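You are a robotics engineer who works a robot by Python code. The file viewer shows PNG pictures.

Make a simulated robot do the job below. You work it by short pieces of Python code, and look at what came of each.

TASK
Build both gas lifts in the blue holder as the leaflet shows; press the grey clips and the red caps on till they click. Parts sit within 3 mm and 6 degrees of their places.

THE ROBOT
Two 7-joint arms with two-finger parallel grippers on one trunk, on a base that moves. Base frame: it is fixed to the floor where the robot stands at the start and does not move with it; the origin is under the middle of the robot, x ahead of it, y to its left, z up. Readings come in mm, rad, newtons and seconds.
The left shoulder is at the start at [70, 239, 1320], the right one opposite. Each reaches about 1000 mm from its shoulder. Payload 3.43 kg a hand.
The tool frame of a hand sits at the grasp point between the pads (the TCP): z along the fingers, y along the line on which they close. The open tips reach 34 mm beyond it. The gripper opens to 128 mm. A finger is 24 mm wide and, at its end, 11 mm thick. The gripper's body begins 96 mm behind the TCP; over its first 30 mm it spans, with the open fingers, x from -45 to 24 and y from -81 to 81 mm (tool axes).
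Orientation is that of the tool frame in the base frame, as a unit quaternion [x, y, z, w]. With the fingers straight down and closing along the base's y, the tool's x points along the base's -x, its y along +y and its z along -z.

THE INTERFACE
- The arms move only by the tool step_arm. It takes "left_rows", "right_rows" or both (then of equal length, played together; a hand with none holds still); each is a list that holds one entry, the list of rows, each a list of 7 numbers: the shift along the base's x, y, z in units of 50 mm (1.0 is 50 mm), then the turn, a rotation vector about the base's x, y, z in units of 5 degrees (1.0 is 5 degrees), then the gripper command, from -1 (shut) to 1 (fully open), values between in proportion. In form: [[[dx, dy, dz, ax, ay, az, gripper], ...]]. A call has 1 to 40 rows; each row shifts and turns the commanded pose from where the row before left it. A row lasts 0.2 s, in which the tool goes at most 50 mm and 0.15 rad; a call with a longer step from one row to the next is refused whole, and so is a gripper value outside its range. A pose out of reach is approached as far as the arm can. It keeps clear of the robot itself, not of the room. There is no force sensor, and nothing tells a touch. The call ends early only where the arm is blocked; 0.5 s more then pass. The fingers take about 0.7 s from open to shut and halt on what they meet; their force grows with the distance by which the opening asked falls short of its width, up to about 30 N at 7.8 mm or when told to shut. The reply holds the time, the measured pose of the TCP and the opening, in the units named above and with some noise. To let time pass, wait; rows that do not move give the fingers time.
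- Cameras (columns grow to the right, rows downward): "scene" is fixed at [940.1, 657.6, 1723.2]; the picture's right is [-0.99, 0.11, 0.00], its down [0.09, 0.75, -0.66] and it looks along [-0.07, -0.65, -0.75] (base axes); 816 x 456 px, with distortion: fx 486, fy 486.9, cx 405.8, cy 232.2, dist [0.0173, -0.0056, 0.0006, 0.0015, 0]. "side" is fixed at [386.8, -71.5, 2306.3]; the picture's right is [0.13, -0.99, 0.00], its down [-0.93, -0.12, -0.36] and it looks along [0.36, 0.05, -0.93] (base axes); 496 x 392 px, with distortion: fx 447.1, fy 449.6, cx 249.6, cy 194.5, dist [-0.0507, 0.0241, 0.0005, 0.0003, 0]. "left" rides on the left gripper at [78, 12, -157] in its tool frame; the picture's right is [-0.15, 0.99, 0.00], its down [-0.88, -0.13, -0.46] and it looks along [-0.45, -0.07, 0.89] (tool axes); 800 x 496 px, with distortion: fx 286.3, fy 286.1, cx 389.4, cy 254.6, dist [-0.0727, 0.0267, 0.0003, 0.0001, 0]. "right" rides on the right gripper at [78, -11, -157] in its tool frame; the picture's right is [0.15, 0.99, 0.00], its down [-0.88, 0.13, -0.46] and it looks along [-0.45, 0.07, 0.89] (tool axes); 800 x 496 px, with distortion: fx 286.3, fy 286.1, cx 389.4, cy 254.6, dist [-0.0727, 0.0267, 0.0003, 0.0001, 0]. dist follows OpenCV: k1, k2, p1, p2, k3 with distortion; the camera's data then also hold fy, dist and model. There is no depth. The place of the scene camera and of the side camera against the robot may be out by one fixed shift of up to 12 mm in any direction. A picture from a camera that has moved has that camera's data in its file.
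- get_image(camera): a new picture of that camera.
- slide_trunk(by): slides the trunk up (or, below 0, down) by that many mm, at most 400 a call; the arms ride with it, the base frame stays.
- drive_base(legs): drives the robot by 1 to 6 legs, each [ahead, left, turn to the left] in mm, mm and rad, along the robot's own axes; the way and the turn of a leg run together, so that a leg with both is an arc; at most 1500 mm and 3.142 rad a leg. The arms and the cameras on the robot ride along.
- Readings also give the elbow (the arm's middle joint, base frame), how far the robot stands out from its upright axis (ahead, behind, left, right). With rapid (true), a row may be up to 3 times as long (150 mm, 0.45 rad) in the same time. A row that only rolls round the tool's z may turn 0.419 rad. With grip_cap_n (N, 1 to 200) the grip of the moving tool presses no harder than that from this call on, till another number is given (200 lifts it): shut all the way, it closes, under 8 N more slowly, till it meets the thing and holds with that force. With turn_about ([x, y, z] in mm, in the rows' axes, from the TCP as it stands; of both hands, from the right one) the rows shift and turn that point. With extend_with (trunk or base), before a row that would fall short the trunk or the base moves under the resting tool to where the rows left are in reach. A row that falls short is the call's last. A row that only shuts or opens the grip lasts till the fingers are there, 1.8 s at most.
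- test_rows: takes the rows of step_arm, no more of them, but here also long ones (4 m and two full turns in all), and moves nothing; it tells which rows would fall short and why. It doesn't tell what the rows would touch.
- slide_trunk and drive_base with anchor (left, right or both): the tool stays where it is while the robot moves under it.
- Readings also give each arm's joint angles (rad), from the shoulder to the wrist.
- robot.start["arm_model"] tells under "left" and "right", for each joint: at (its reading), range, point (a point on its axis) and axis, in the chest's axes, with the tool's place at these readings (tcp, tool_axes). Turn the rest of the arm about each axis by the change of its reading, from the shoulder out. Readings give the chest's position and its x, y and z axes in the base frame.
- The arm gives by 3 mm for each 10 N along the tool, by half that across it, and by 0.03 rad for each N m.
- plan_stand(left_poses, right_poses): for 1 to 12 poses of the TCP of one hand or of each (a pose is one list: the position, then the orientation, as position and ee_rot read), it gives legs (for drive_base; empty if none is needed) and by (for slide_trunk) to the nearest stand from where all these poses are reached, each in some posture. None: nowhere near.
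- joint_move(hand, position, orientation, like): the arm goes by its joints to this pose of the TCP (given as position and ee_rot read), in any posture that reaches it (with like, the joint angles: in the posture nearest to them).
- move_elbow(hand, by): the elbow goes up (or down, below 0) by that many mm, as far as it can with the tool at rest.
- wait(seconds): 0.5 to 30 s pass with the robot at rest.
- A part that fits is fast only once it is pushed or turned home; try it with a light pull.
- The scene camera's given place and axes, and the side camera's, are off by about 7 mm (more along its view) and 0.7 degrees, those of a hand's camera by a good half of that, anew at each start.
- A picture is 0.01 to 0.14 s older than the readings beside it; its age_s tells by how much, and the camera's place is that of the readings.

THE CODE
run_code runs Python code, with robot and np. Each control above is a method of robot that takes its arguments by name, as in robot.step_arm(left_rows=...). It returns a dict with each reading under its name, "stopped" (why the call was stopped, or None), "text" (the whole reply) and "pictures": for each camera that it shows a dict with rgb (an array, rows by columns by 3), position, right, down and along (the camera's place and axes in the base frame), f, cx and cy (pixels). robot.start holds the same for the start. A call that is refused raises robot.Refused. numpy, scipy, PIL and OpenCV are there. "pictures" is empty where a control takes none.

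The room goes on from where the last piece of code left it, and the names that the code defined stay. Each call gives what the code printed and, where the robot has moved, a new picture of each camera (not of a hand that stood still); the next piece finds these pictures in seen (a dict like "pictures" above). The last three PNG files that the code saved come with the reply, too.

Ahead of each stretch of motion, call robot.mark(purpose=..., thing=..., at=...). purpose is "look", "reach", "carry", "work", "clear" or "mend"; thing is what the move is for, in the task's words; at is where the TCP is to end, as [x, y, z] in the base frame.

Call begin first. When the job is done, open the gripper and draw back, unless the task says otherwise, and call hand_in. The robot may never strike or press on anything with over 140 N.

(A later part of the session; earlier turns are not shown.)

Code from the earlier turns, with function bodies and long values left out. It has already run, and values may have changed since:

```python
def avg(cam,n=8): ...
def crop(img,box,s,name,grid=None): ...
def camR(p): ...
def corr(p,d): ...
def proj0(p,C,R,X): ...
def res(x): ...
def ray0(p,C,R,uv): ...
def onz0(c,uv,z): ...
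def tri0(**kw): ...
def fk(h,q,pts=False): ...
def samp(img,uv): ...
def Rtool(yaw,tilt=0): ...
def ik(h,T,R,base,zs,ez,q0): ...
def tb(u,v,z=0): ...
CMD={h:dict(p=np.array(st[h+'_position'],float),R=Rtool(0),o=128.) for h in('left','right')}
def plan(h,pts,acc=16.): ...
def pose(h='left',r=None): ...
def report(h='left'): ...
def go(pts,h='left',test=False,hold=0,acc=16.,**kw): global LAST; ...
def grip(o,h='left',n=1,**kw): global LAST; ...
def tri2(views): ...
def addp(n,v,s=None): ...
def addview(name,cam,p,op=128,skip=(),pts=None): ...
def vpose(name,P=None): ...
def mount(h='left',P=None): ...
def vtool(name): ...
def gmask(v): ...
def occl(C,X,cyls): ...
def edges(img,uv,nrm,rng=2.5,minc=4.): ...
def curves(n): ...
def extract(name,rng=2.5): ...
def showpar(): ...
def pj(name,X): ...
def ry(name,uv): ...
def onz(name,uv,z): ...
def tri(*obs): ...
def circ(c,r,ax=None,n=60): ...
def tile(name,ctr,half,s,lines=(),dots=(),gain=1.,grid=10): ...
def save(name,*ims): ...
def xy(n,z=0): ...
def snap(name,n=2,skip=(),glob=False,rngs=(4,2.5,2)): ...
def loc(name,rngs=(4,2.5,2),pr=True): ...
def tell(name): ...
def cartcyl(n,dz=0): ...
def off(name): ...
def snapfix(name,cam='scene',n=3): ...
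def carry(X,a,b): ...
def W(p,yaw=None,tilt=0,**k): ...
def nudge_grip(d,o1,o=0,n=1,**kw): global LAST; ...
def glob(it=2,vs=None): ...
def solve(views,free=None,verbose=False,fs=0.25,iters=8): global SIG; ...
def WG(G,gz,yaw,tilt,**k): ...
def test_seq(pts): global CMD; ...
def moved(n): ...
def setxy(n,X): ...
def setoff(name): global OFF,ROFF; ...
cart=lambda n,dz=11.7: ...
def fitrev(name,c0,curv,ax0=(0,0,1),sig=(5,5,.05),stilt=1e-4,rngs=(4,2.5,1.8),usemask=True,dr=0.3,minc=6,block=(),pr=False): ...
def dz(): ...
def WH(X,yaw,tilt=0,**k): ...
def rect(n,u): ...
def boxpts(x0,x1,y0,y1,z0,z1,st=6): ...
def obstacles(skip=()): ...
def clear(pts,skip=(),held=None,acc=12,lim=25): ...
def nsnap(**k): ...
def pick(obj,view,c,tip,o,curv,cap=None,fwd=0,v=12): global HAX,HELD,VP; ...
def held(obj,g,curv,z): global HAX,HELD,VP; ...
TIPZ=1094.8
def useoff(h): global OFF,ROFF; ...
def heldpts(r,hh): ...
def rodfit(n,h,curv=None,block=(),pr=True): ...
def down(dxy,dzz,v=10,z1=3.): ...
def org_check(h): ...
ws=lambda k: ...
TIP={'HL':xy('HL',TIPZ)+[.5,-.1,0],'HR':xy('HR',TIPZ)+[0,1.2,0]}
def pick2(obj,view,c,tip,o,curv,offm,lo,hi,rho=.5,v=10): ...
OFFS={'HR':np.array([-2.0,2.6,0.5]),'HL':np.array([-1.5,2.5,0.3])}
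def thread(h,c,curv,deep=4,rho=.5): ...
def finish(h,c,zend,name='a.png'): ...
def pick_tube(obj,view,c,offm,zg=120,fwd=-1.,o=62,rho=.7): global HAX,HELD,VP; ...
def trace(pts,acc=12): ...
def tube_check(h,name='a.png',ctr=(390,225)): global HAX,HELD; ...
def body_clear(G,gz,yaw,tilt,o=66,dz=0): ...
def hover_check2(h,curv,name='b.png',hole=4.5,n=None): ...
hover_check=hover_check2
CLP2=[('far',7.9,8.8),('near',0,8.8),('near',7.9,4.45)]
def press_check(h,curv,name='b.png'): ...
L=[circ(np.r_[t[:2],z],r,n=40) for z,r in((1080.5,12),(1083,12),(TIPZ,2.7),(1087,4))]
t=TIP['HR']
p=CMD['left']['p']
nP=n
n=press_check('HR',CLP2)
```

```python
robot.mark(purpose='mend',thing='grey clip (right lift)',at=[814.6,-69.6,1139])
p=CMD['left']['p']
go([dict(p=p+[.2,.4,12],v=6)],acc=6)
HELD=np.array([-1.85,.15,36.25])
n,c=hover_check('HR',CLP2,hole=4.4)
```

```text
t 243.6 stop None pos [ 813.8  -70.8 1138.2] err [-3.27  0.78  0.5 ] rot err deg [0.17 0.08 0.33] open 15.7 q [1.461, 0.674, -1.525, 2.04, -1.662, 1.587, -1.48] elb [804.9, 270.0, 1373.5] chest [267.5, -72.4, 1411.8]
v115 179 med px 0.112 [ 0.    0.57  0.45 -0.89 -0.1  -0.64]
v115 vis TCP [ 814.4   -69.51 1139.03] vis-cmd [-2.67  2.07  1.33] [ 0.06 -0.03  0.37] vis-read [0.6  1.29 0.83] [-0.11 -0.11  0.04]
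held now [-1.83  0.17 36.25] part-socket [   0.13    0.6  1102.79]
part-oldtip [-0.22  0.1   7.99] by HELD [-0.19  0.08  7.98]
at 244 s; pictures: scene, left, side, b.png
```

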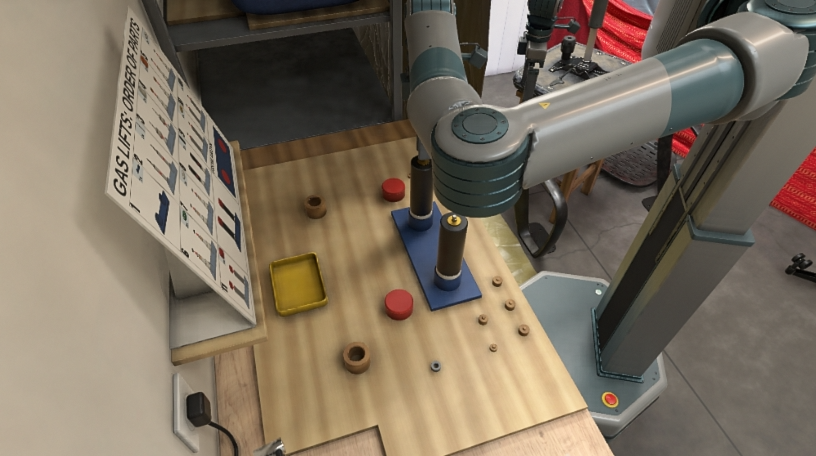

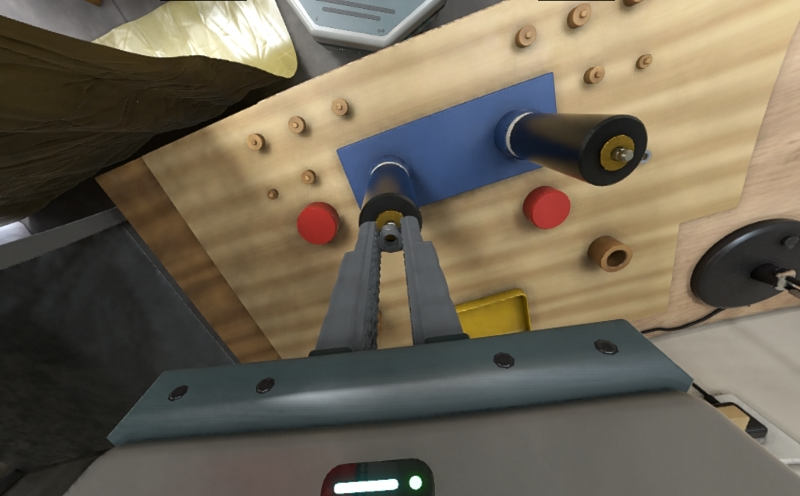

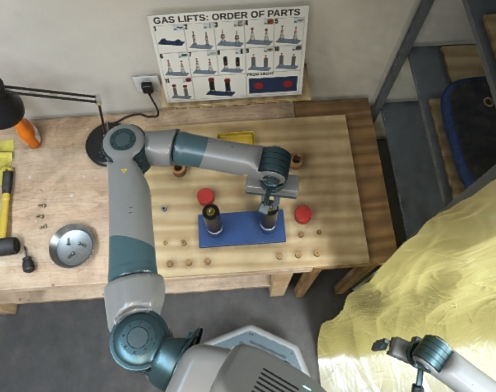

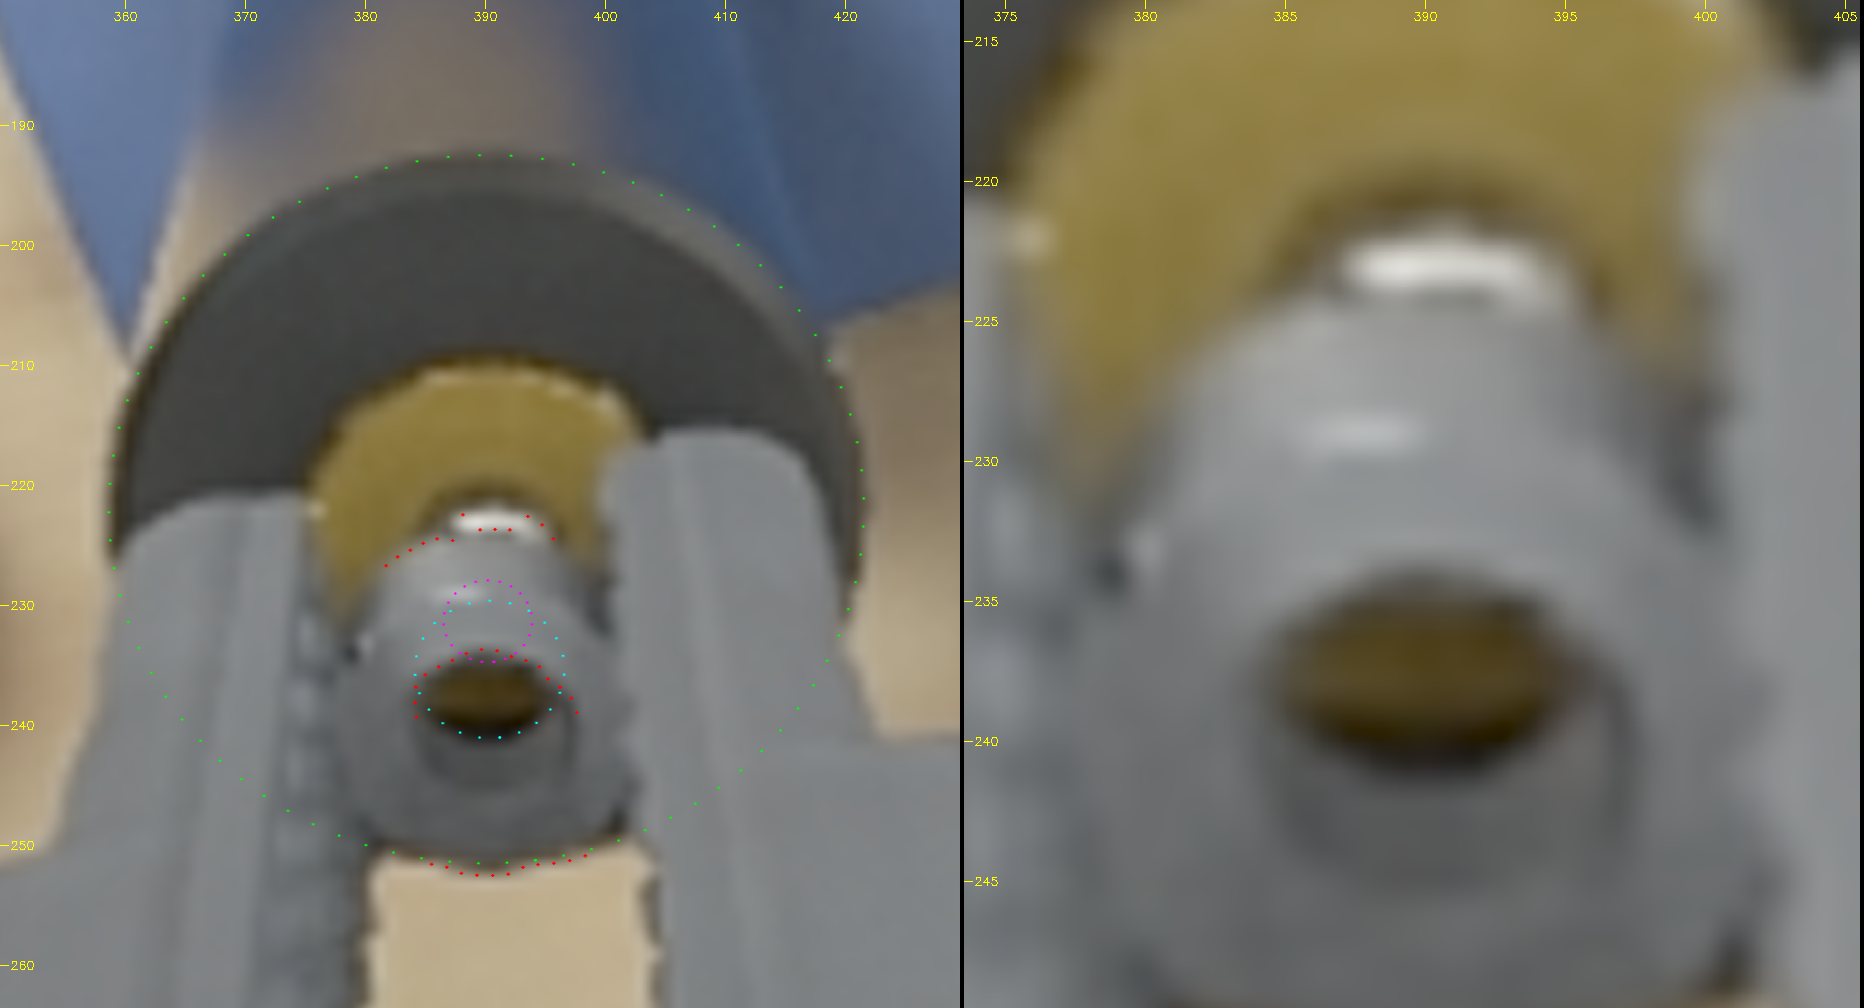

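```python
robot.mark(purpose='work',thing='grey clip (right lift)',at=[814.6,-69.6,1119.2])
OFFS['HR']=np.array([-2.5,2.0,1.0])
T,R=vtool(n); c=T+R@HELD
n,c=thread('HR',c,CLP2,deep=6)
```

```text
t 245.3 stop None pos [ 814.4  -71.6 1124.4] err [-2.78  0.03  0.52] rot err deg [0.17 0.08 0.33] open 15.7 q [1.436, 0.672, -1.538, 2.033, -1.689, 1.571, -1.485] elb [805.0, 269.1, 1365.8] chest [267.6, -72.3, 1411.9]
v116 179 med px 0.110 [ 0.73  0.62  0.56 -1.1   1.55 -3.15]
v116 vis TCP [ 815.36  -70.   1123.83] vis-cmd [-1.82  1.62 -0.05] [0.13 0.06 0.39] vis-read [ 0.96  1.6  -0.57] [-0.04 -0.02  0.06]
held now [-1.89  0.11 36.25] part-socket [   1.1     0.09 1087.58]
part-oldtip [ 0.75 -0.41 -7.22] by HELD [ 0.71 -0.37 -7.22]
at 245 s; pictures: scene, left, side, b.png
```

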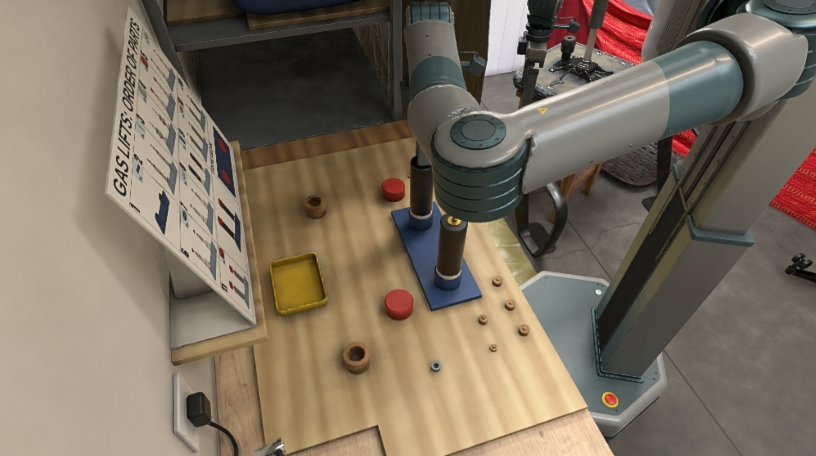

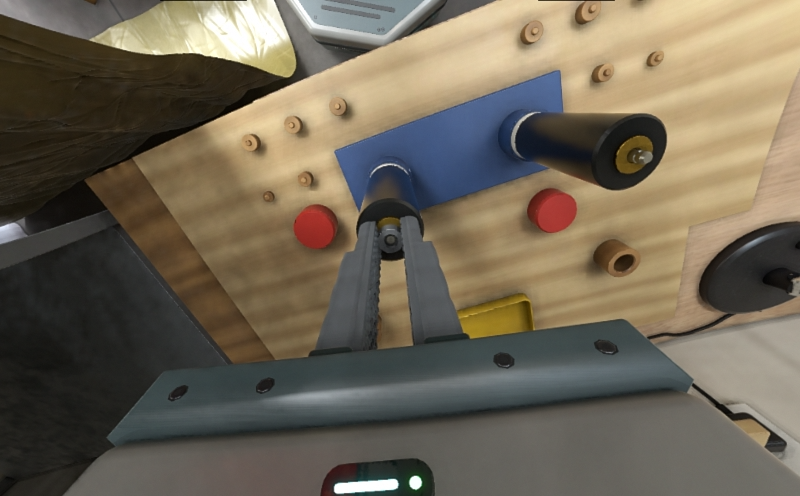

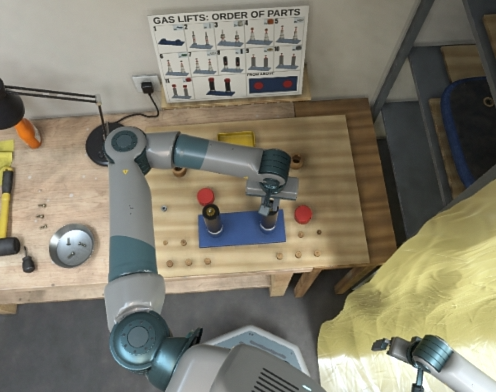

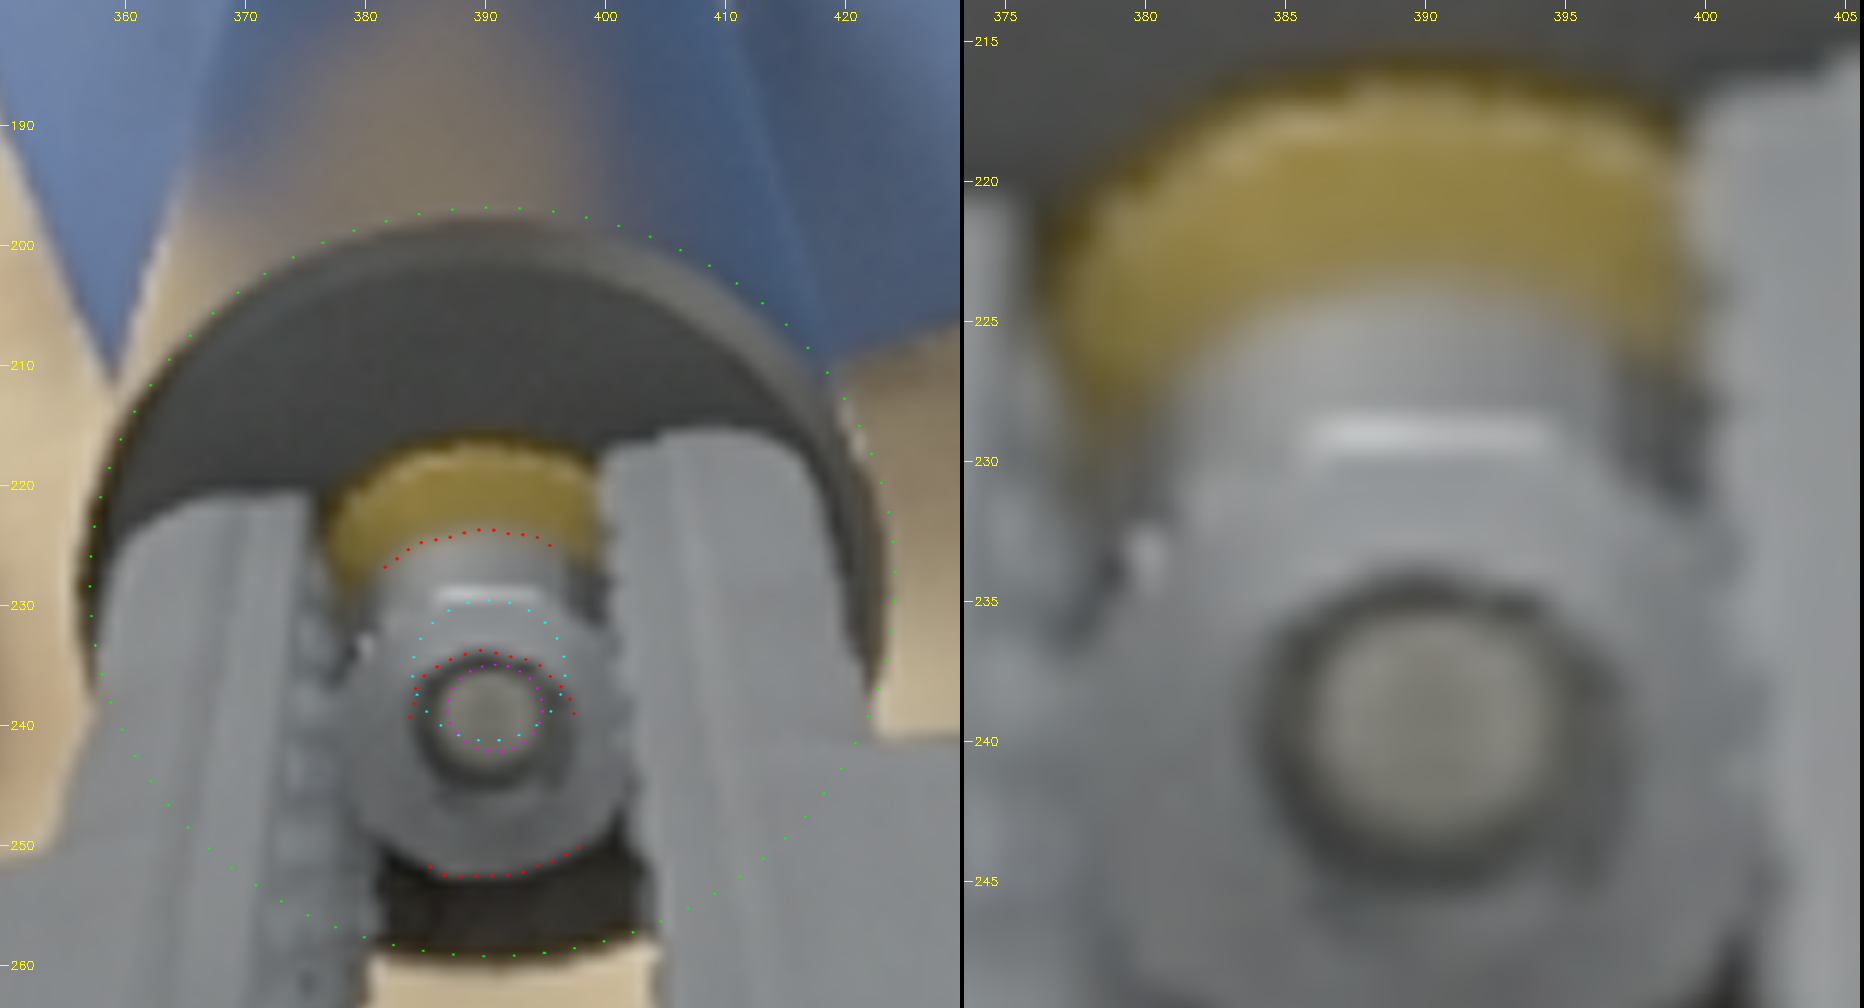

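```python
p=CMD['left']['p']
go([dict(p=p+[-.3,.8,-7],v=3)],acc=5)
n=press_check('HR',CLP2,'a.png')
p=CMD['left']['p']
go([dict(p=p+[.2,1.6,-7.5],v=3)],acc=5)
n=press_check('HR',CLP2)
```

```text
t 246.0 stop None pos [ 813.9  -70.8 1119.2] err [-2.98  0.03  2.32] rot err deg [ 0.17 -0.03  0.33] open 15.7 q [1.431, 0.672, -1.541, 2.035, -1.698, 1.567, -1.484] elb [805.0, 269.6, 1366.2] chest [267.1, -72.2, 1412.0]
v117 182 med px 0.124 [ 0.63  0.69 -0.14 -0.78  0.14 -0.66]
v117 vis TCP [ 814.47  -69.95 1120.72] vis-cmd [-2.4   0.87  3.84] [ 0.12 -0.12  0.4 ] vis-read [0.57 0.85 1.52] [-0.05 -0.08  0.07]
in hand [-1.84  0.58 35.72] underside z by HELD 1084.47 xy-tip [-0.07 -0.32] load ~9 N
t 246.8 stop None pos [ 814.   -70.3 1119. ] err [-3.08 -1.07  9.62] rot err deg [-0.06 -0.15  0.33] open 15.7 q [1.428, 0.675, -1.539, 2.032, -1.703, 1.564, -1.491] elb [802.5, 270.8, 1360.8] chest [265.7, -72.8, 1411.0]
v118 180 med px 0.105 [-0.   -0.06 -0.1   0.09  0.3  -2.28]
v118 vis TCP [ 814.4   -68.96 1120.77] vis-cmd [-2.68  0.27 11.39] [-0.13 -0.25  0.34] vis-read [0.4  1.34 1.77] [-0.07 -0.1   0.01]
in hand [-1.83  0.4  36.09] underside z by HELD 1084.53 xy-tip [-0.06  0.52] load ~35 N
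at 247 s; pictures: scene, left, side, a.png, b.png
```

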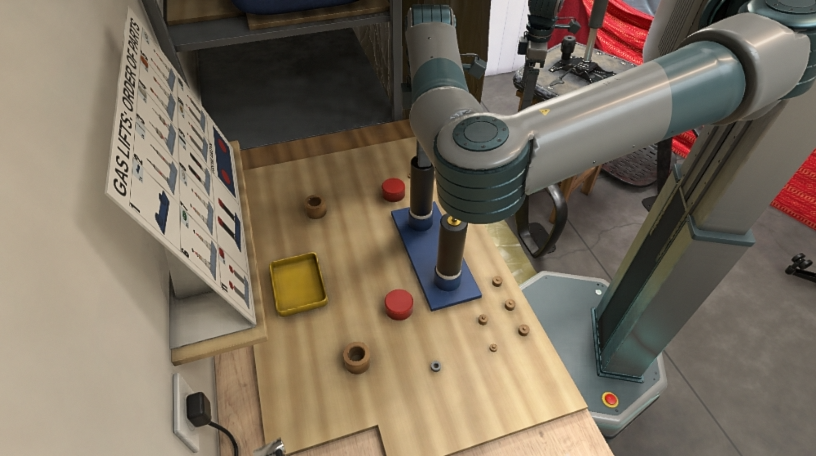

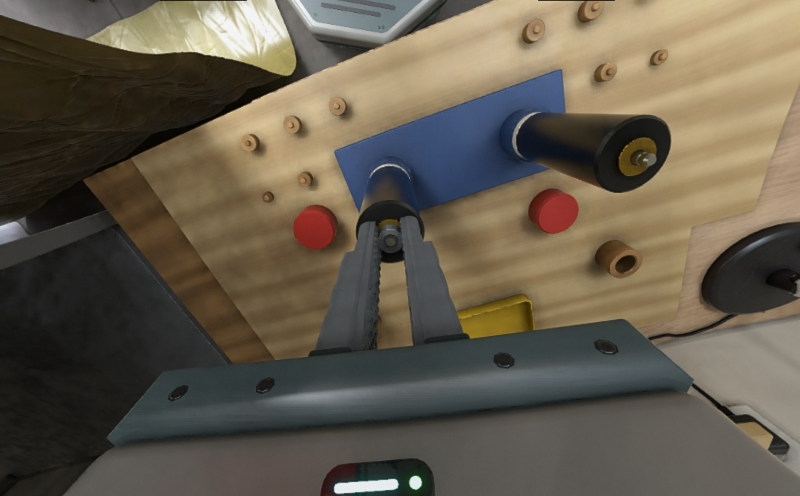

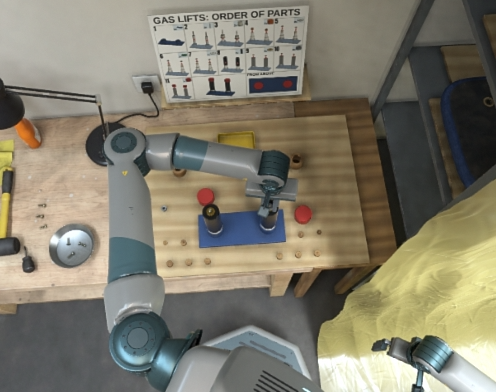

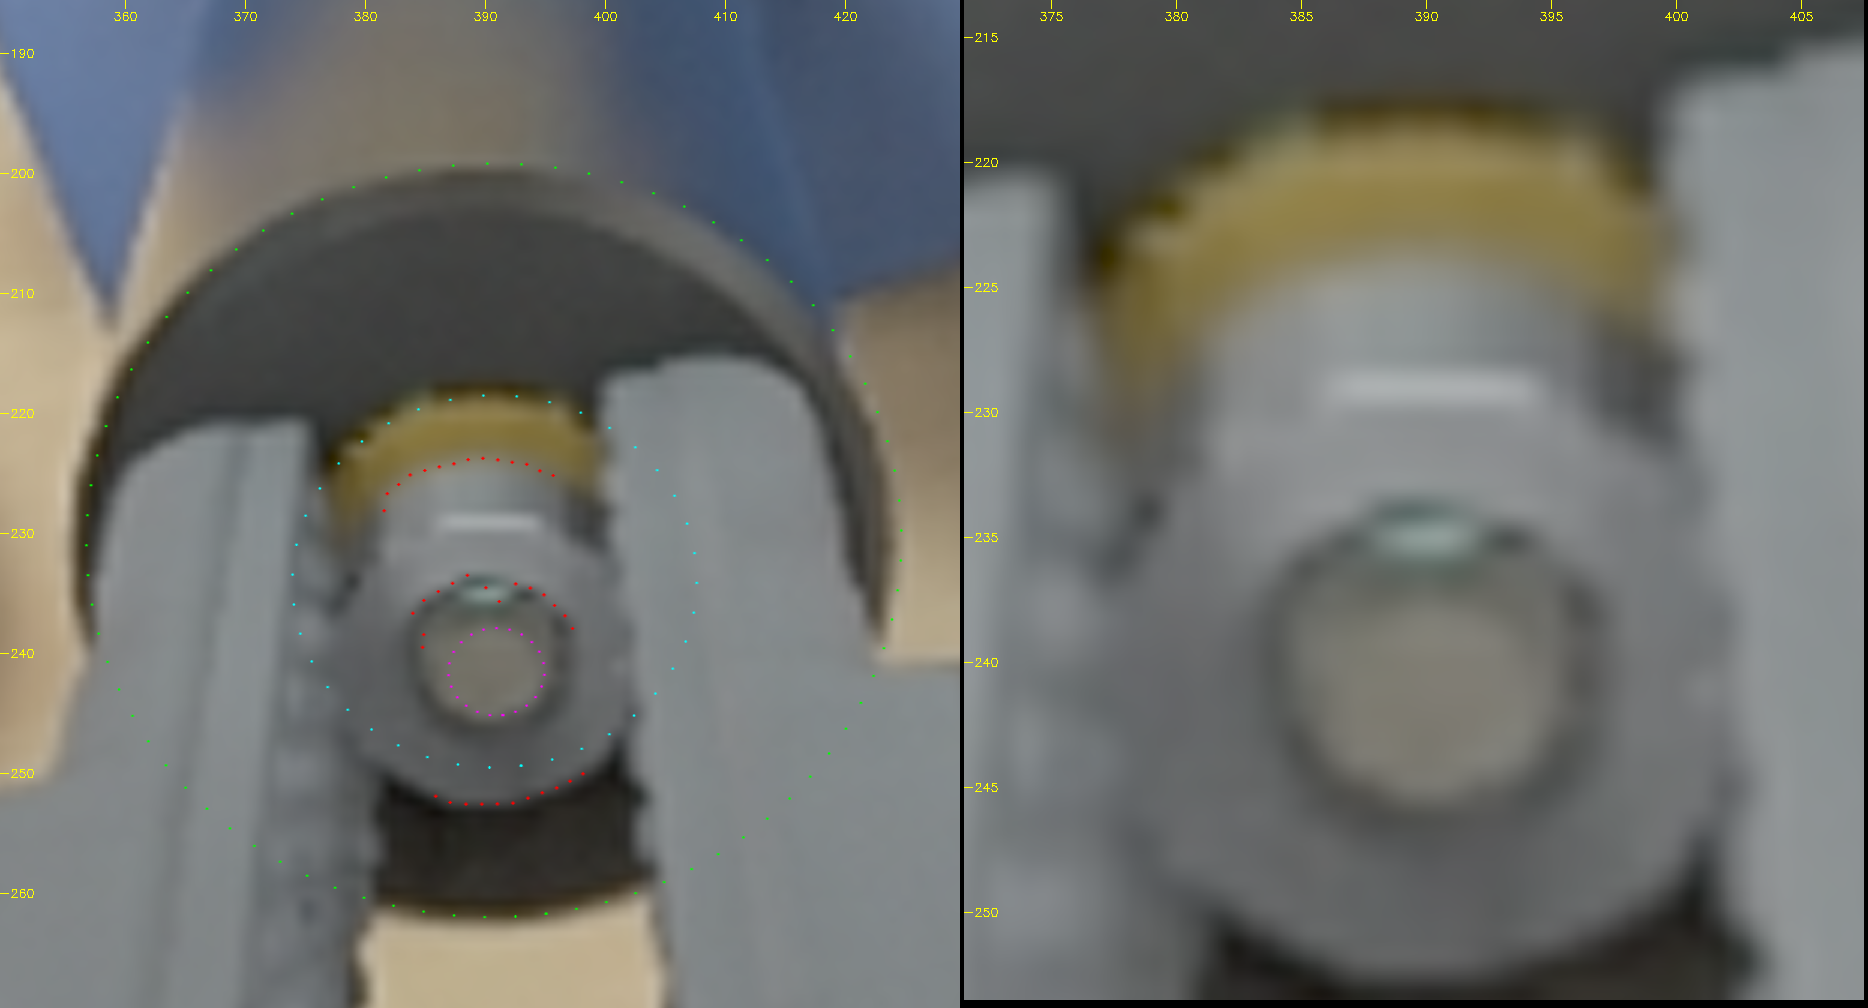

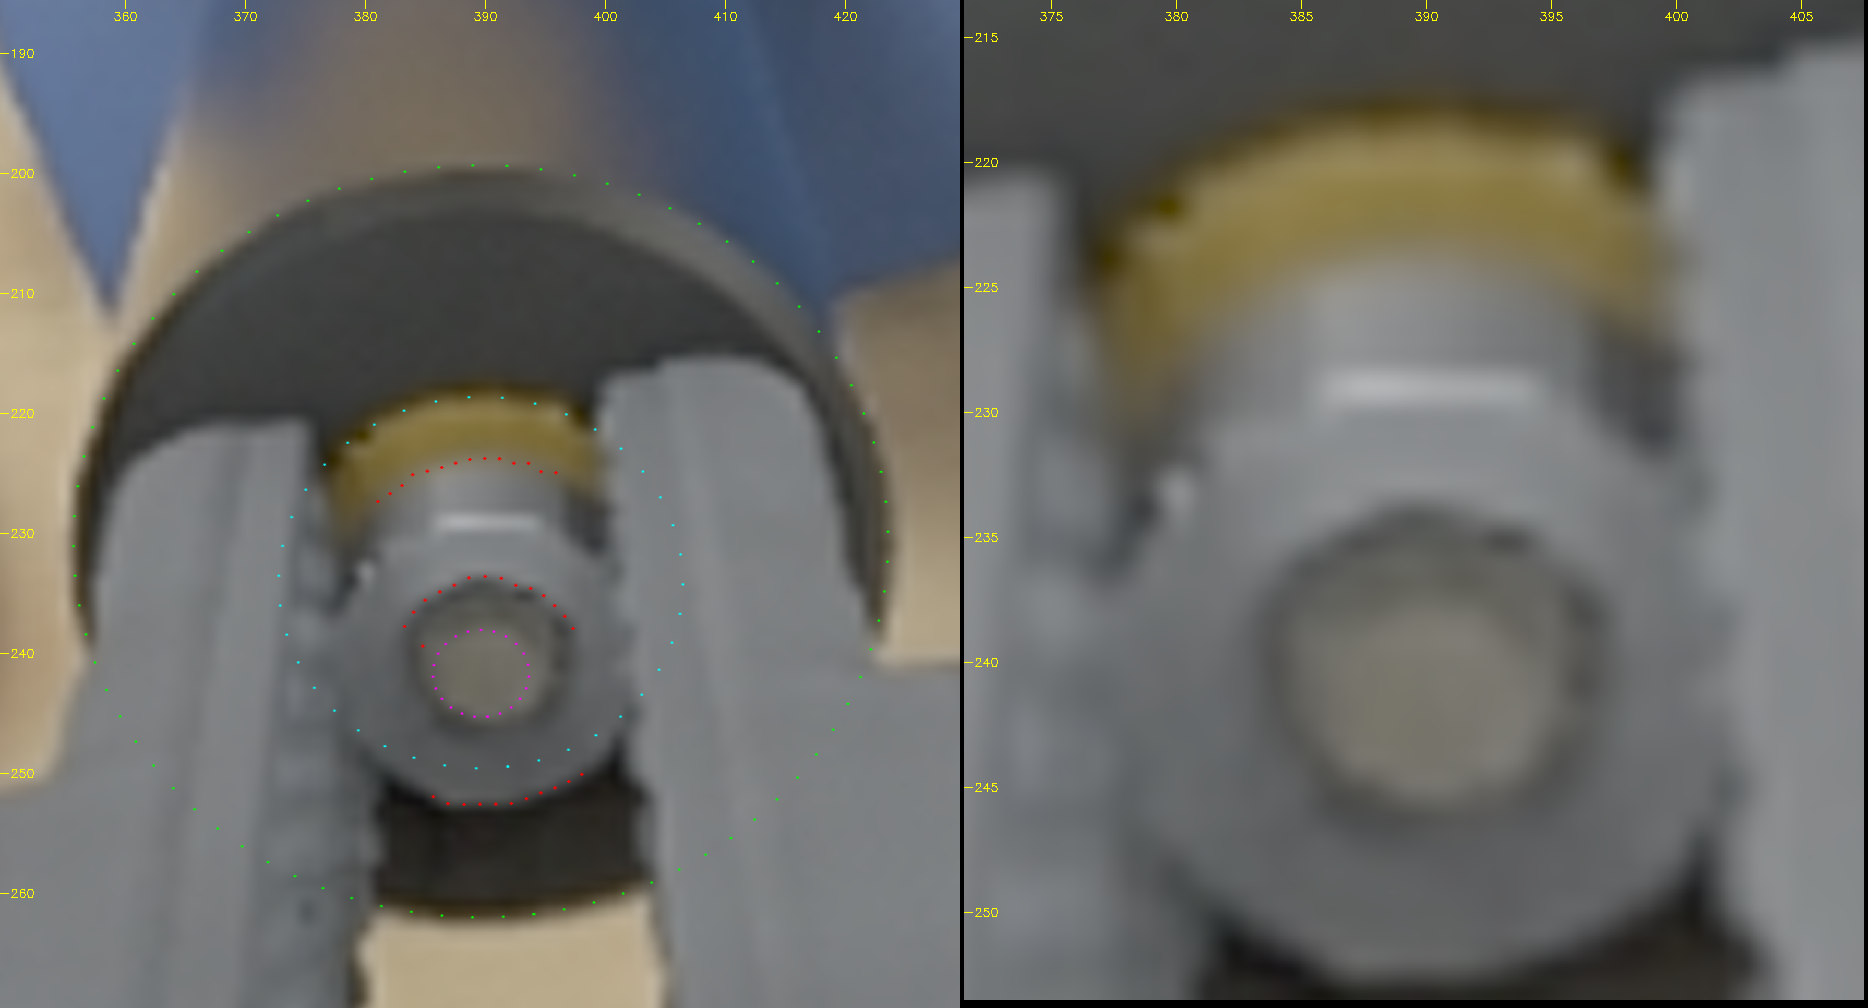

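```python
p=CMD['left']['p']; nP=n
go([dict(p=p+[-.1,-2.1,10.4],v=5,r=1),dict(p=p+[-.1,-2.1,13.9],v=3)],acc=5)
n=press_check('HR',CLP2)
save('a.png',tile(nP,(390,210),(45,60),8,gain=1.6),tile(n,(390,210),(45,60),8,gain=1.6))
```

```text
t 248.1 stop None pos [ 814.3  -70.7 1124.2] err [-2.68  0.63  0.92] rot err deg [0.06 0.08 0.44] open 15.7 q [1.435, 0.675, -1.534, 2.035, -1.689, 1.573, -1.487] elb [802.7, 271.4, 1362.6] chest [266.7, -73.0, 1411.3]
v119 184 med px 0.115 [ 0.88  0.34  0.93 -0.39  0.11 -0.71]
v119 vis TCP [ 815.26  -68.88 1124.45] vis-cmd [-1.72  2.45  1.17] [0.11 0.07 0.39] vis-read [0.96 1.82 0.25] [ 0.05 -0.01 -0.05]
in hand [-1.83  0.03 36.09] underside z by HELD 1088.20 xy-tip [0.6  0.74] load ~1 N
at 248 s; pictures: scene, left, side, b.png, a.png
```

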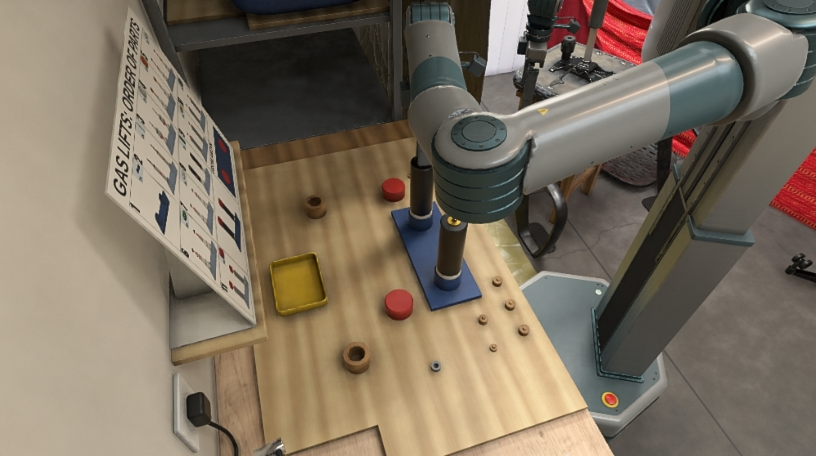

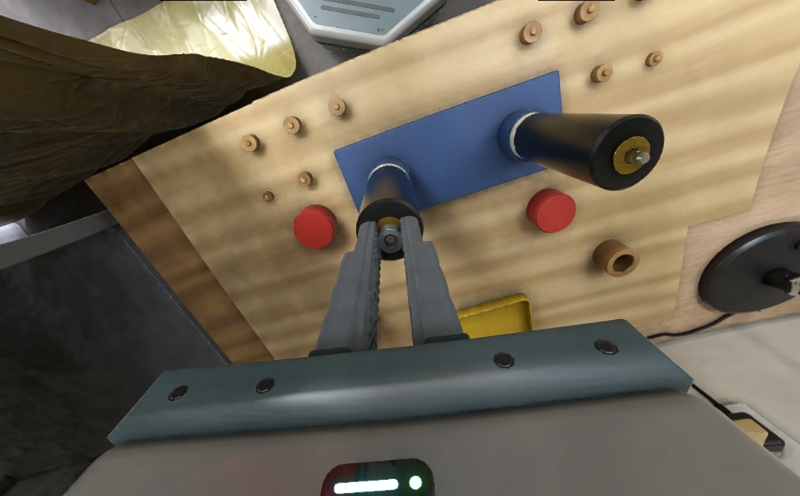

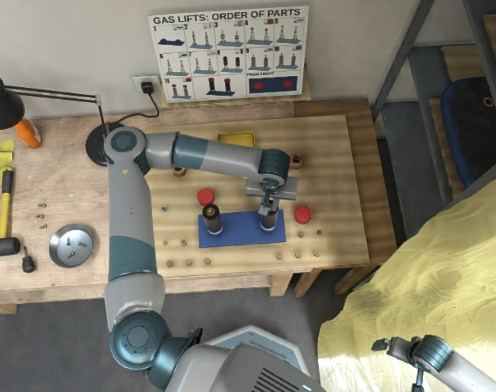

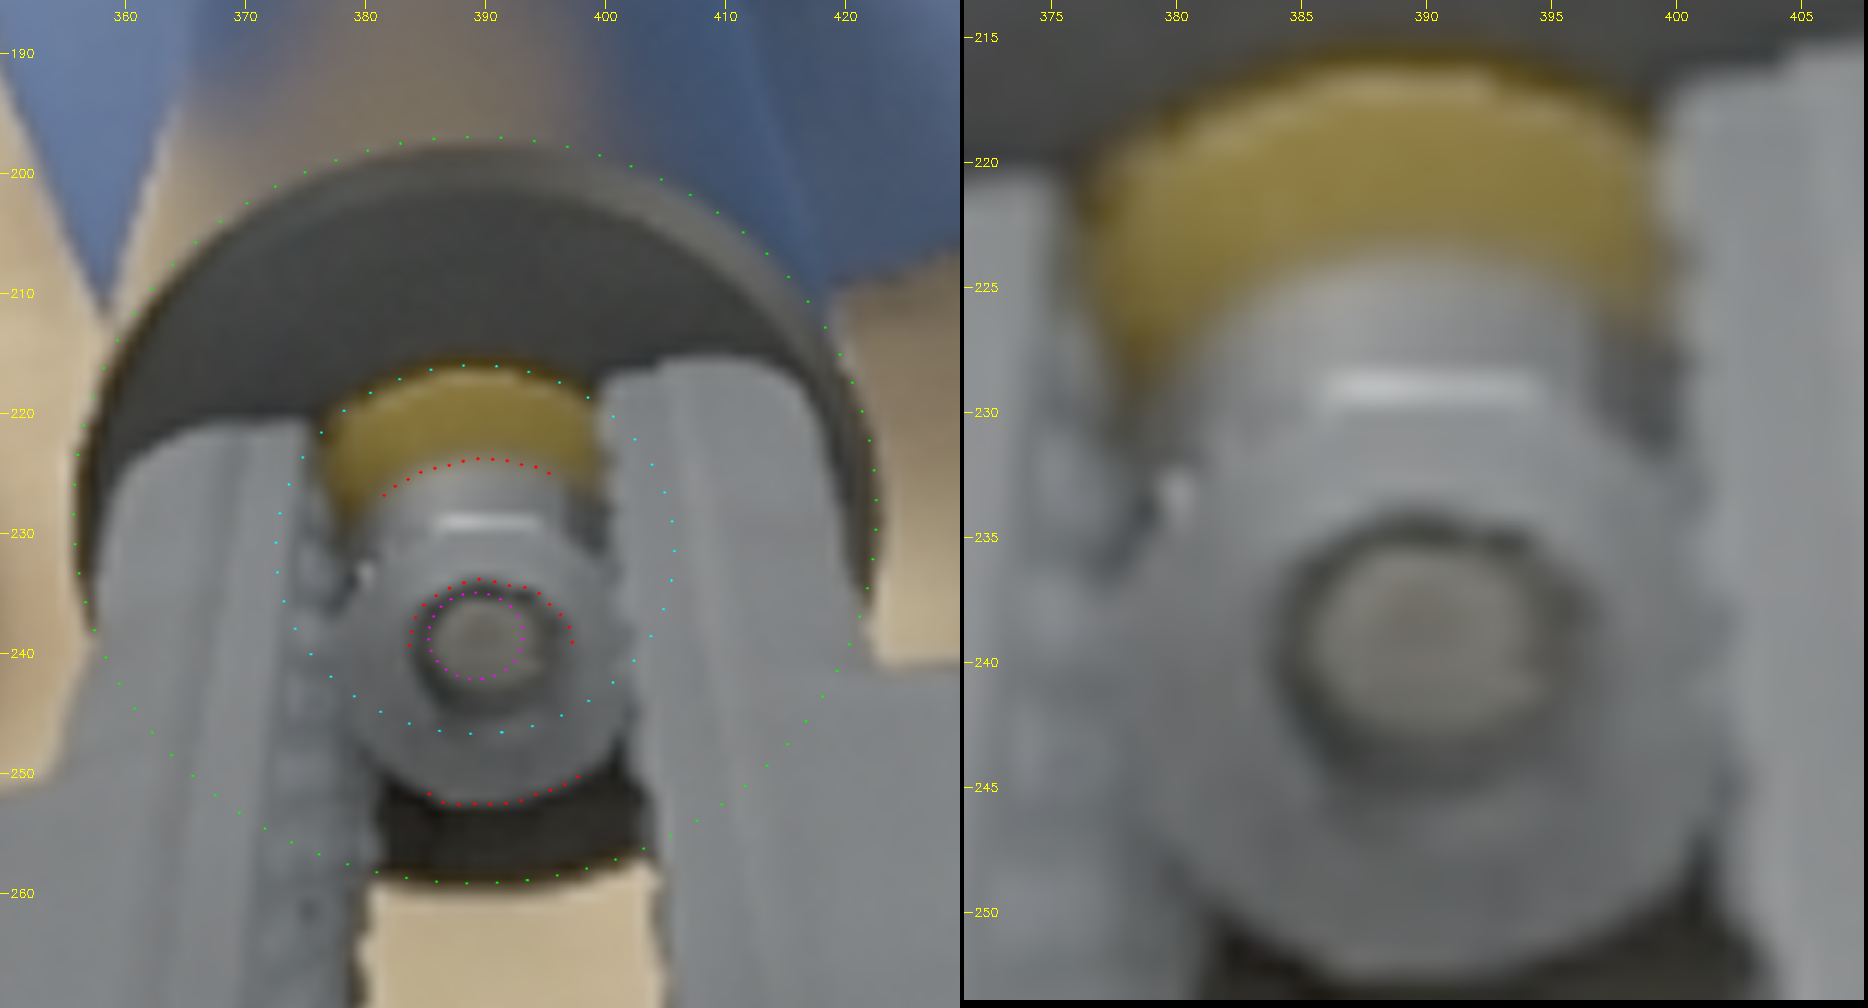

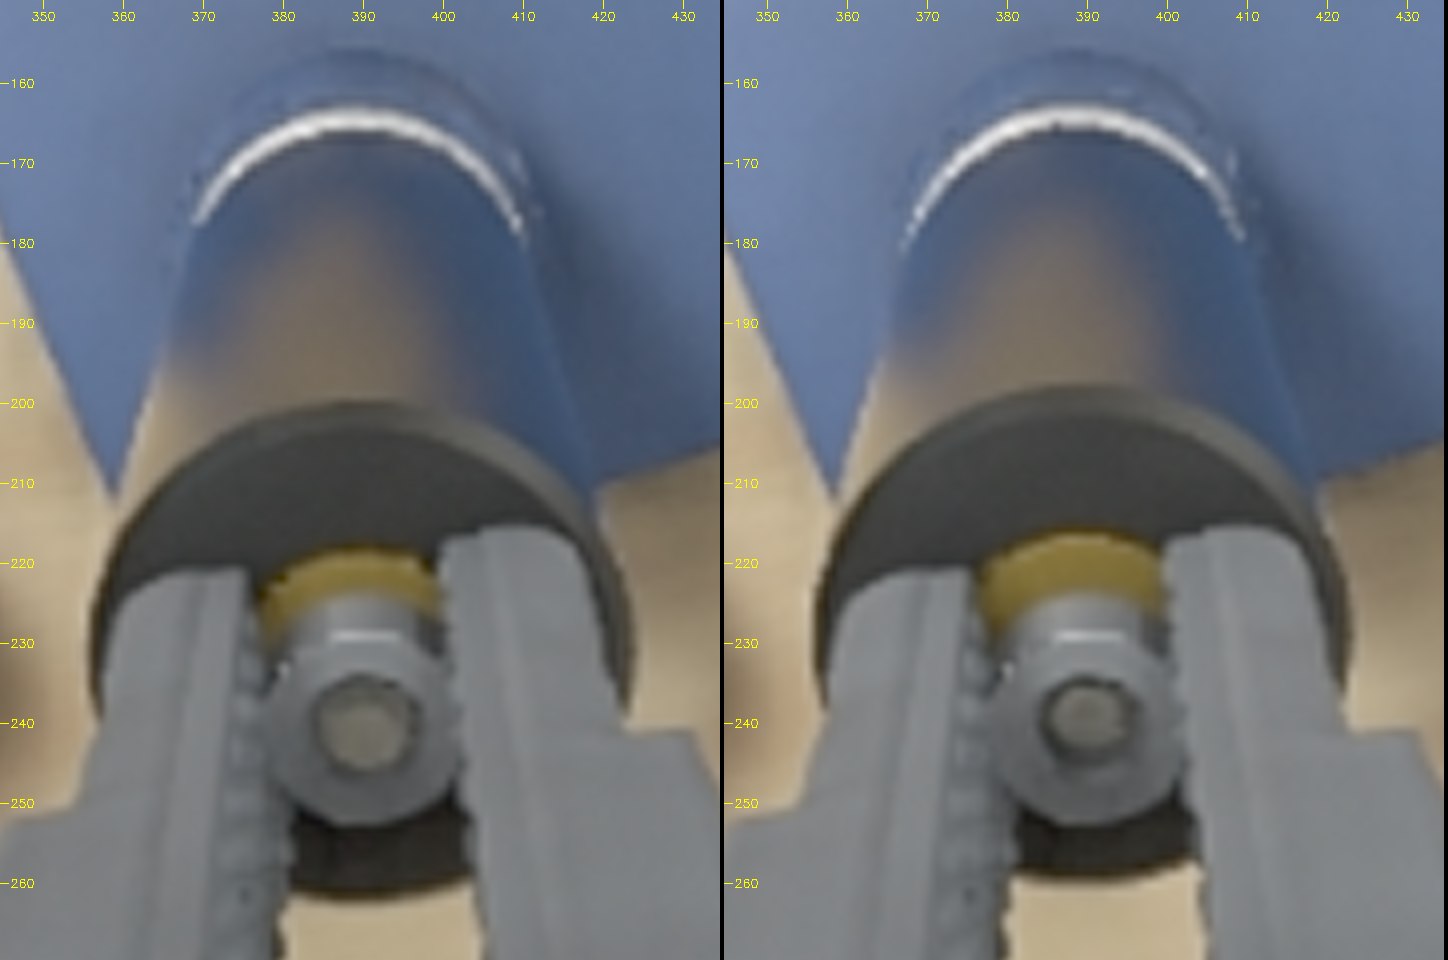

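```python
robot.mark(purpose='mend',thing='grey clip (right lift)',at=[815,-69.3,1124])
grip(26)
n=nsnap(); T,R=vtool(n)
CLP3=[('far',7.9,8.8),('near',0,8.8),('near',7.9,4.45)]
c,a,d=fitrev(n,np.r_[TIP['HR'][:2],1084.2],CLP3,sig=(.5,.5,2),dr=.1,rngs=(2.5,2,1.5),pr=True)
save('b.png',tile(n,(390,228),(40,42),12,[circ(TIP['HR'],2.7,n=24),circ(TIP['HR']-[0,0,12.2],12,n=40),circ(TIP['HR']-[0,0,16.2],24.6,n=80)],dots=d,gain=1.6),tile(n,(390,234),(18,20),25,gain=1.8,grid=5))
```

```text
t 248.7 stop None pos [ 814.7  -70.7 1124.6] err [-2.28  0.63  1.32] rot err deg [0.17 0.2  0.44] open 25.7 q [1.436, 0.674, -1.534, 2.033, -1.688, 1.574, -1.487] elb [805.1, 271.1, 1365.2] chest [267.0, -73.0, 1411.4]
v120 189 med px 0.136 [ 0.81  0.39  0.91 -0.2   0.2  -0.36]
v120 vis TCP [ 815.58  -68.99 1124.76] vis-cmd [-1.4   2.33  1.49] [0.2  0.15 0.39] vis-read [0.88 1.71 0.16] [ 0.04 -0.05 -0.05]
v120 c [ 816.09  -69.76 1086.5 ] sd [0.37 0.1  0.94] tilt deg [-0. -0.] dr [0.14 0.04 0.1 ] med 0.32 [32, 28, 16]
at 249 s; pictures: scene, left, side, b.png
```

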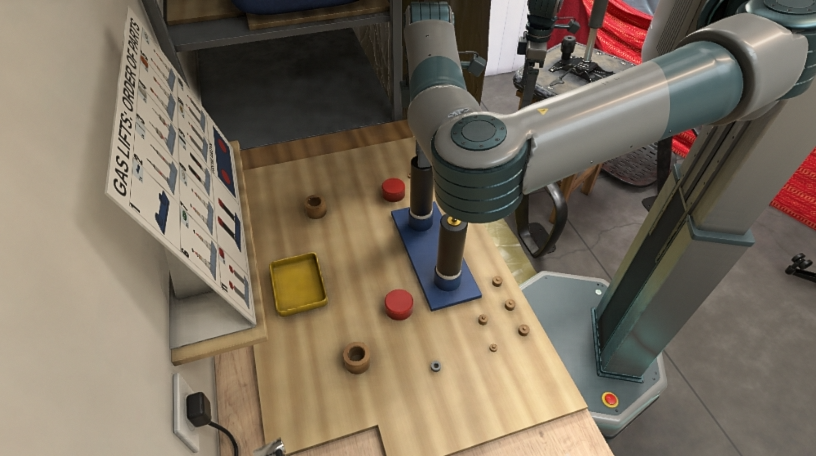

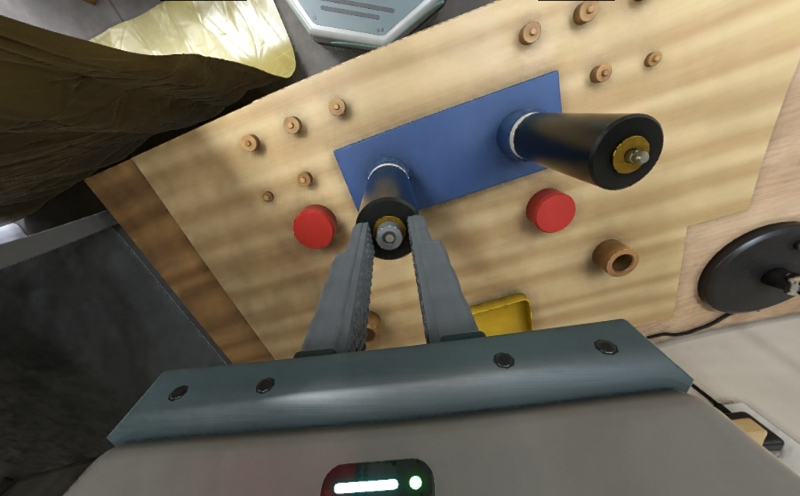

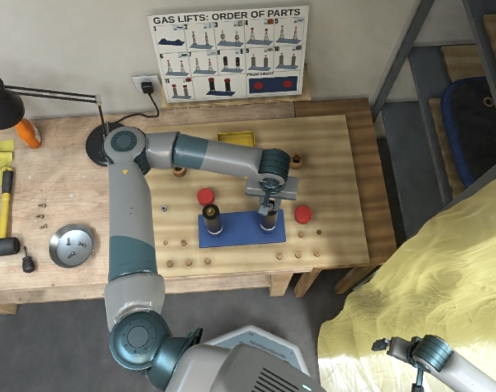

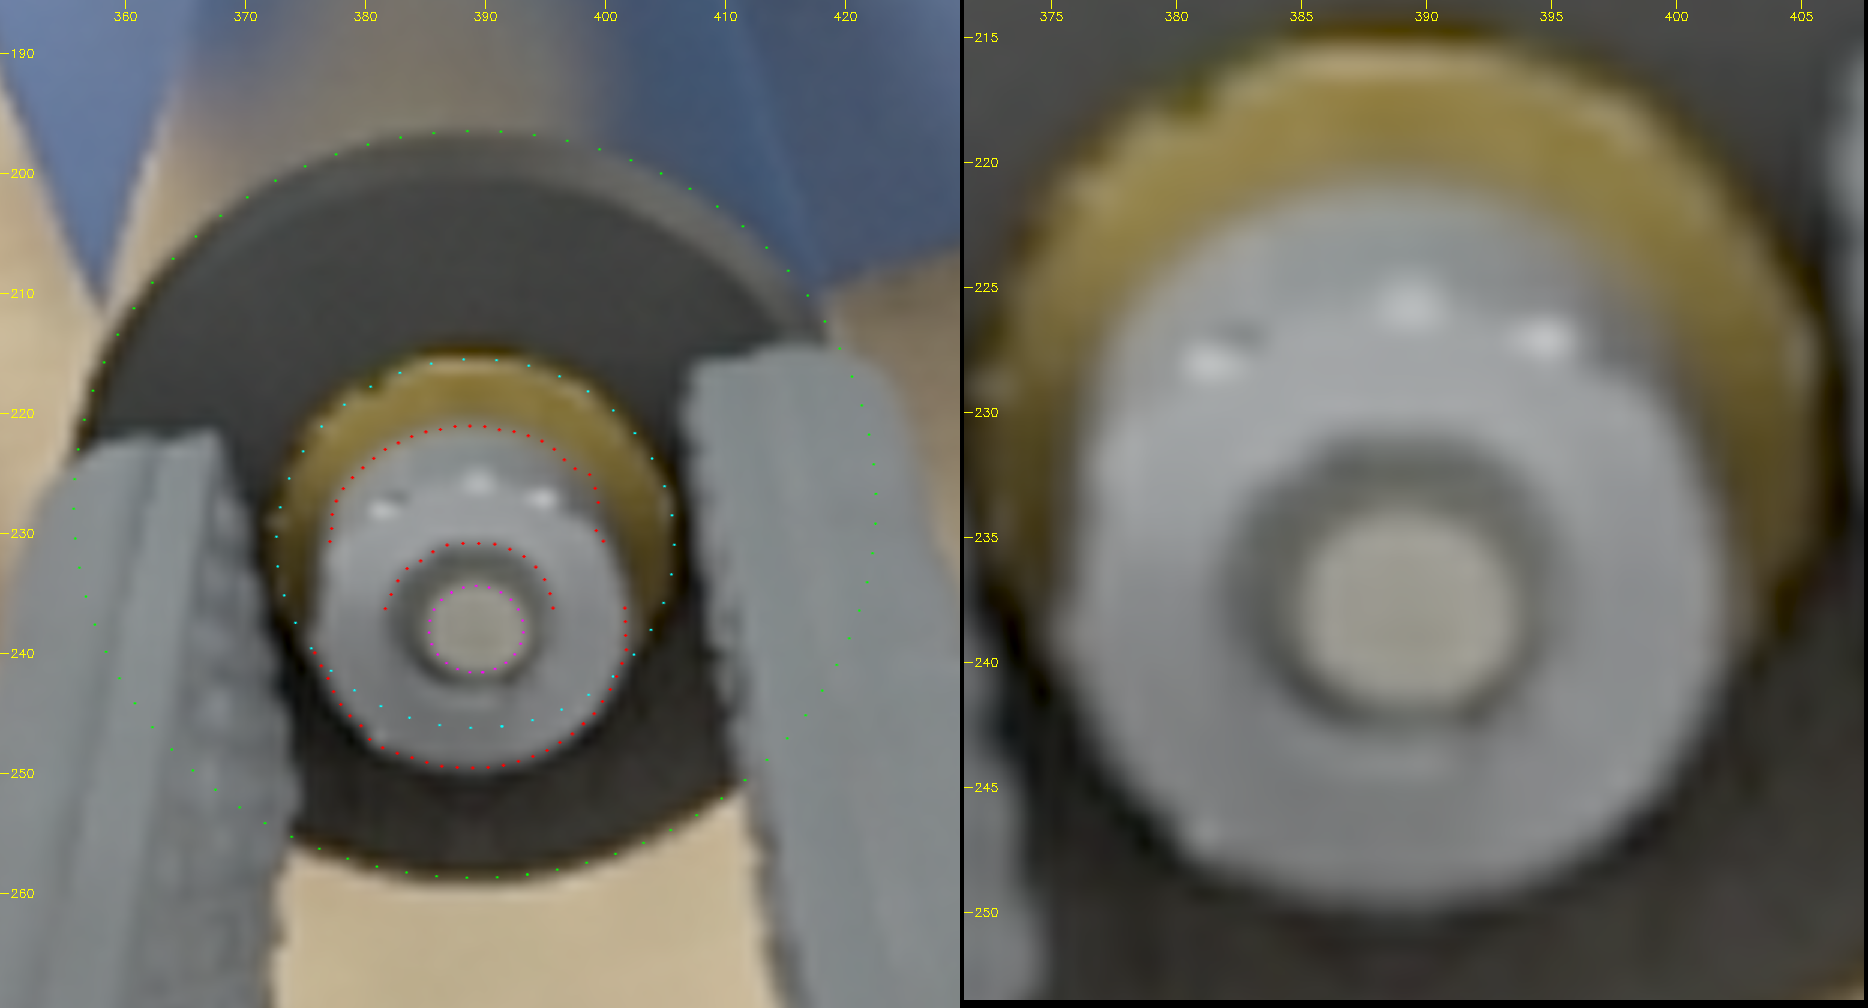

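```python
grip(0)
n=nsnap(); T,R=vtool(n)
c,a,d=fitrev(n,T+R@[-1.3,.1,39.5],CLP3,sig=(.3,.5,2),dr=.1,rngs=(2.5,2,1.5),pr=True); HELD=R.T@(c-T); print('HELD',HELD)
save('a.png',tile(n,(390,228),(40,42),12,dots=d,gain=1.6),tile(n,(390,234),(18,20),25,gain=1.8,grid=5))
robot.mark(purpose='work',thing='grey clip (right lift)',at=[815,-69.5,1122.5])
p=CMD['left']['p']
go([dict(p=p+[-.2,1.5,-10],v=2.5)],acc=5)
n=press_check('HR',CLP3)
```

```text
t 249.3 stop None pos [ 814.7  -70.9 1124.3] err [-2.28  0.43  1.02] rot err deg [0.28 0.08 0.33] open 15.9 q [1.436, 0.674, -1.534, 2.033, -1.688, 1.574, -1.487] elb [806.7, 270.3, 1363.6] chest [266.9, -73.0, 1411.4]
v121 182 med px 0.100 [-0.03  0.5  -0.48 -0.42 -1.23 -0.53]
v121 vis TCP [ 815.77  -69.07 1124.41] vis-cmd [-1.21  2.25  1.13] [0.26 0.17 0.42] vis-read [1.07 1.83 0.11] [-0.03  0.09  0.09]
v121 c [ 816.87  -69.2  1084.07] sd [0.28 0.18 0.77] tilt deg [-0. -0.] dr [0.03 0.01 0.05] med 0.26 [12, 12, 15]
HELD [-1.17 -0.2  40.34]
t 250.6 stop None pos [ 816.   -69.9 1122.2] err [-0.78 -0.07  8.92] rot err deg [ 0.06 -0.15  0.33] open 15.9 q [1.431, 0.672, -1.534, 2.032, -1.696, 1.571, -1.489] elb [802.6, 271.1, 1366.3] chest [265.8, -72.3, 1411.0]
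v122 178 med px 0.103 [ 0.06  0.46  0.16 -0.74 -0.06 -1.66]
v122 vis TCP [ 814.8   -69.66 1123.4 ] vis-cmd [-1.98  0.17 10.12] [ 0.04 -0.14  0.38] vis-read [-1.2   0.24  1.2 ] [-0.02  0.01  0.05]
in hand [-1.15 -0.48 40.57] underside z by HELD 1083.06 xy-tip [-0.39 -0.44] load ~30 N
at 251 s; pictures: scene, left, side, a.png, b.png
```

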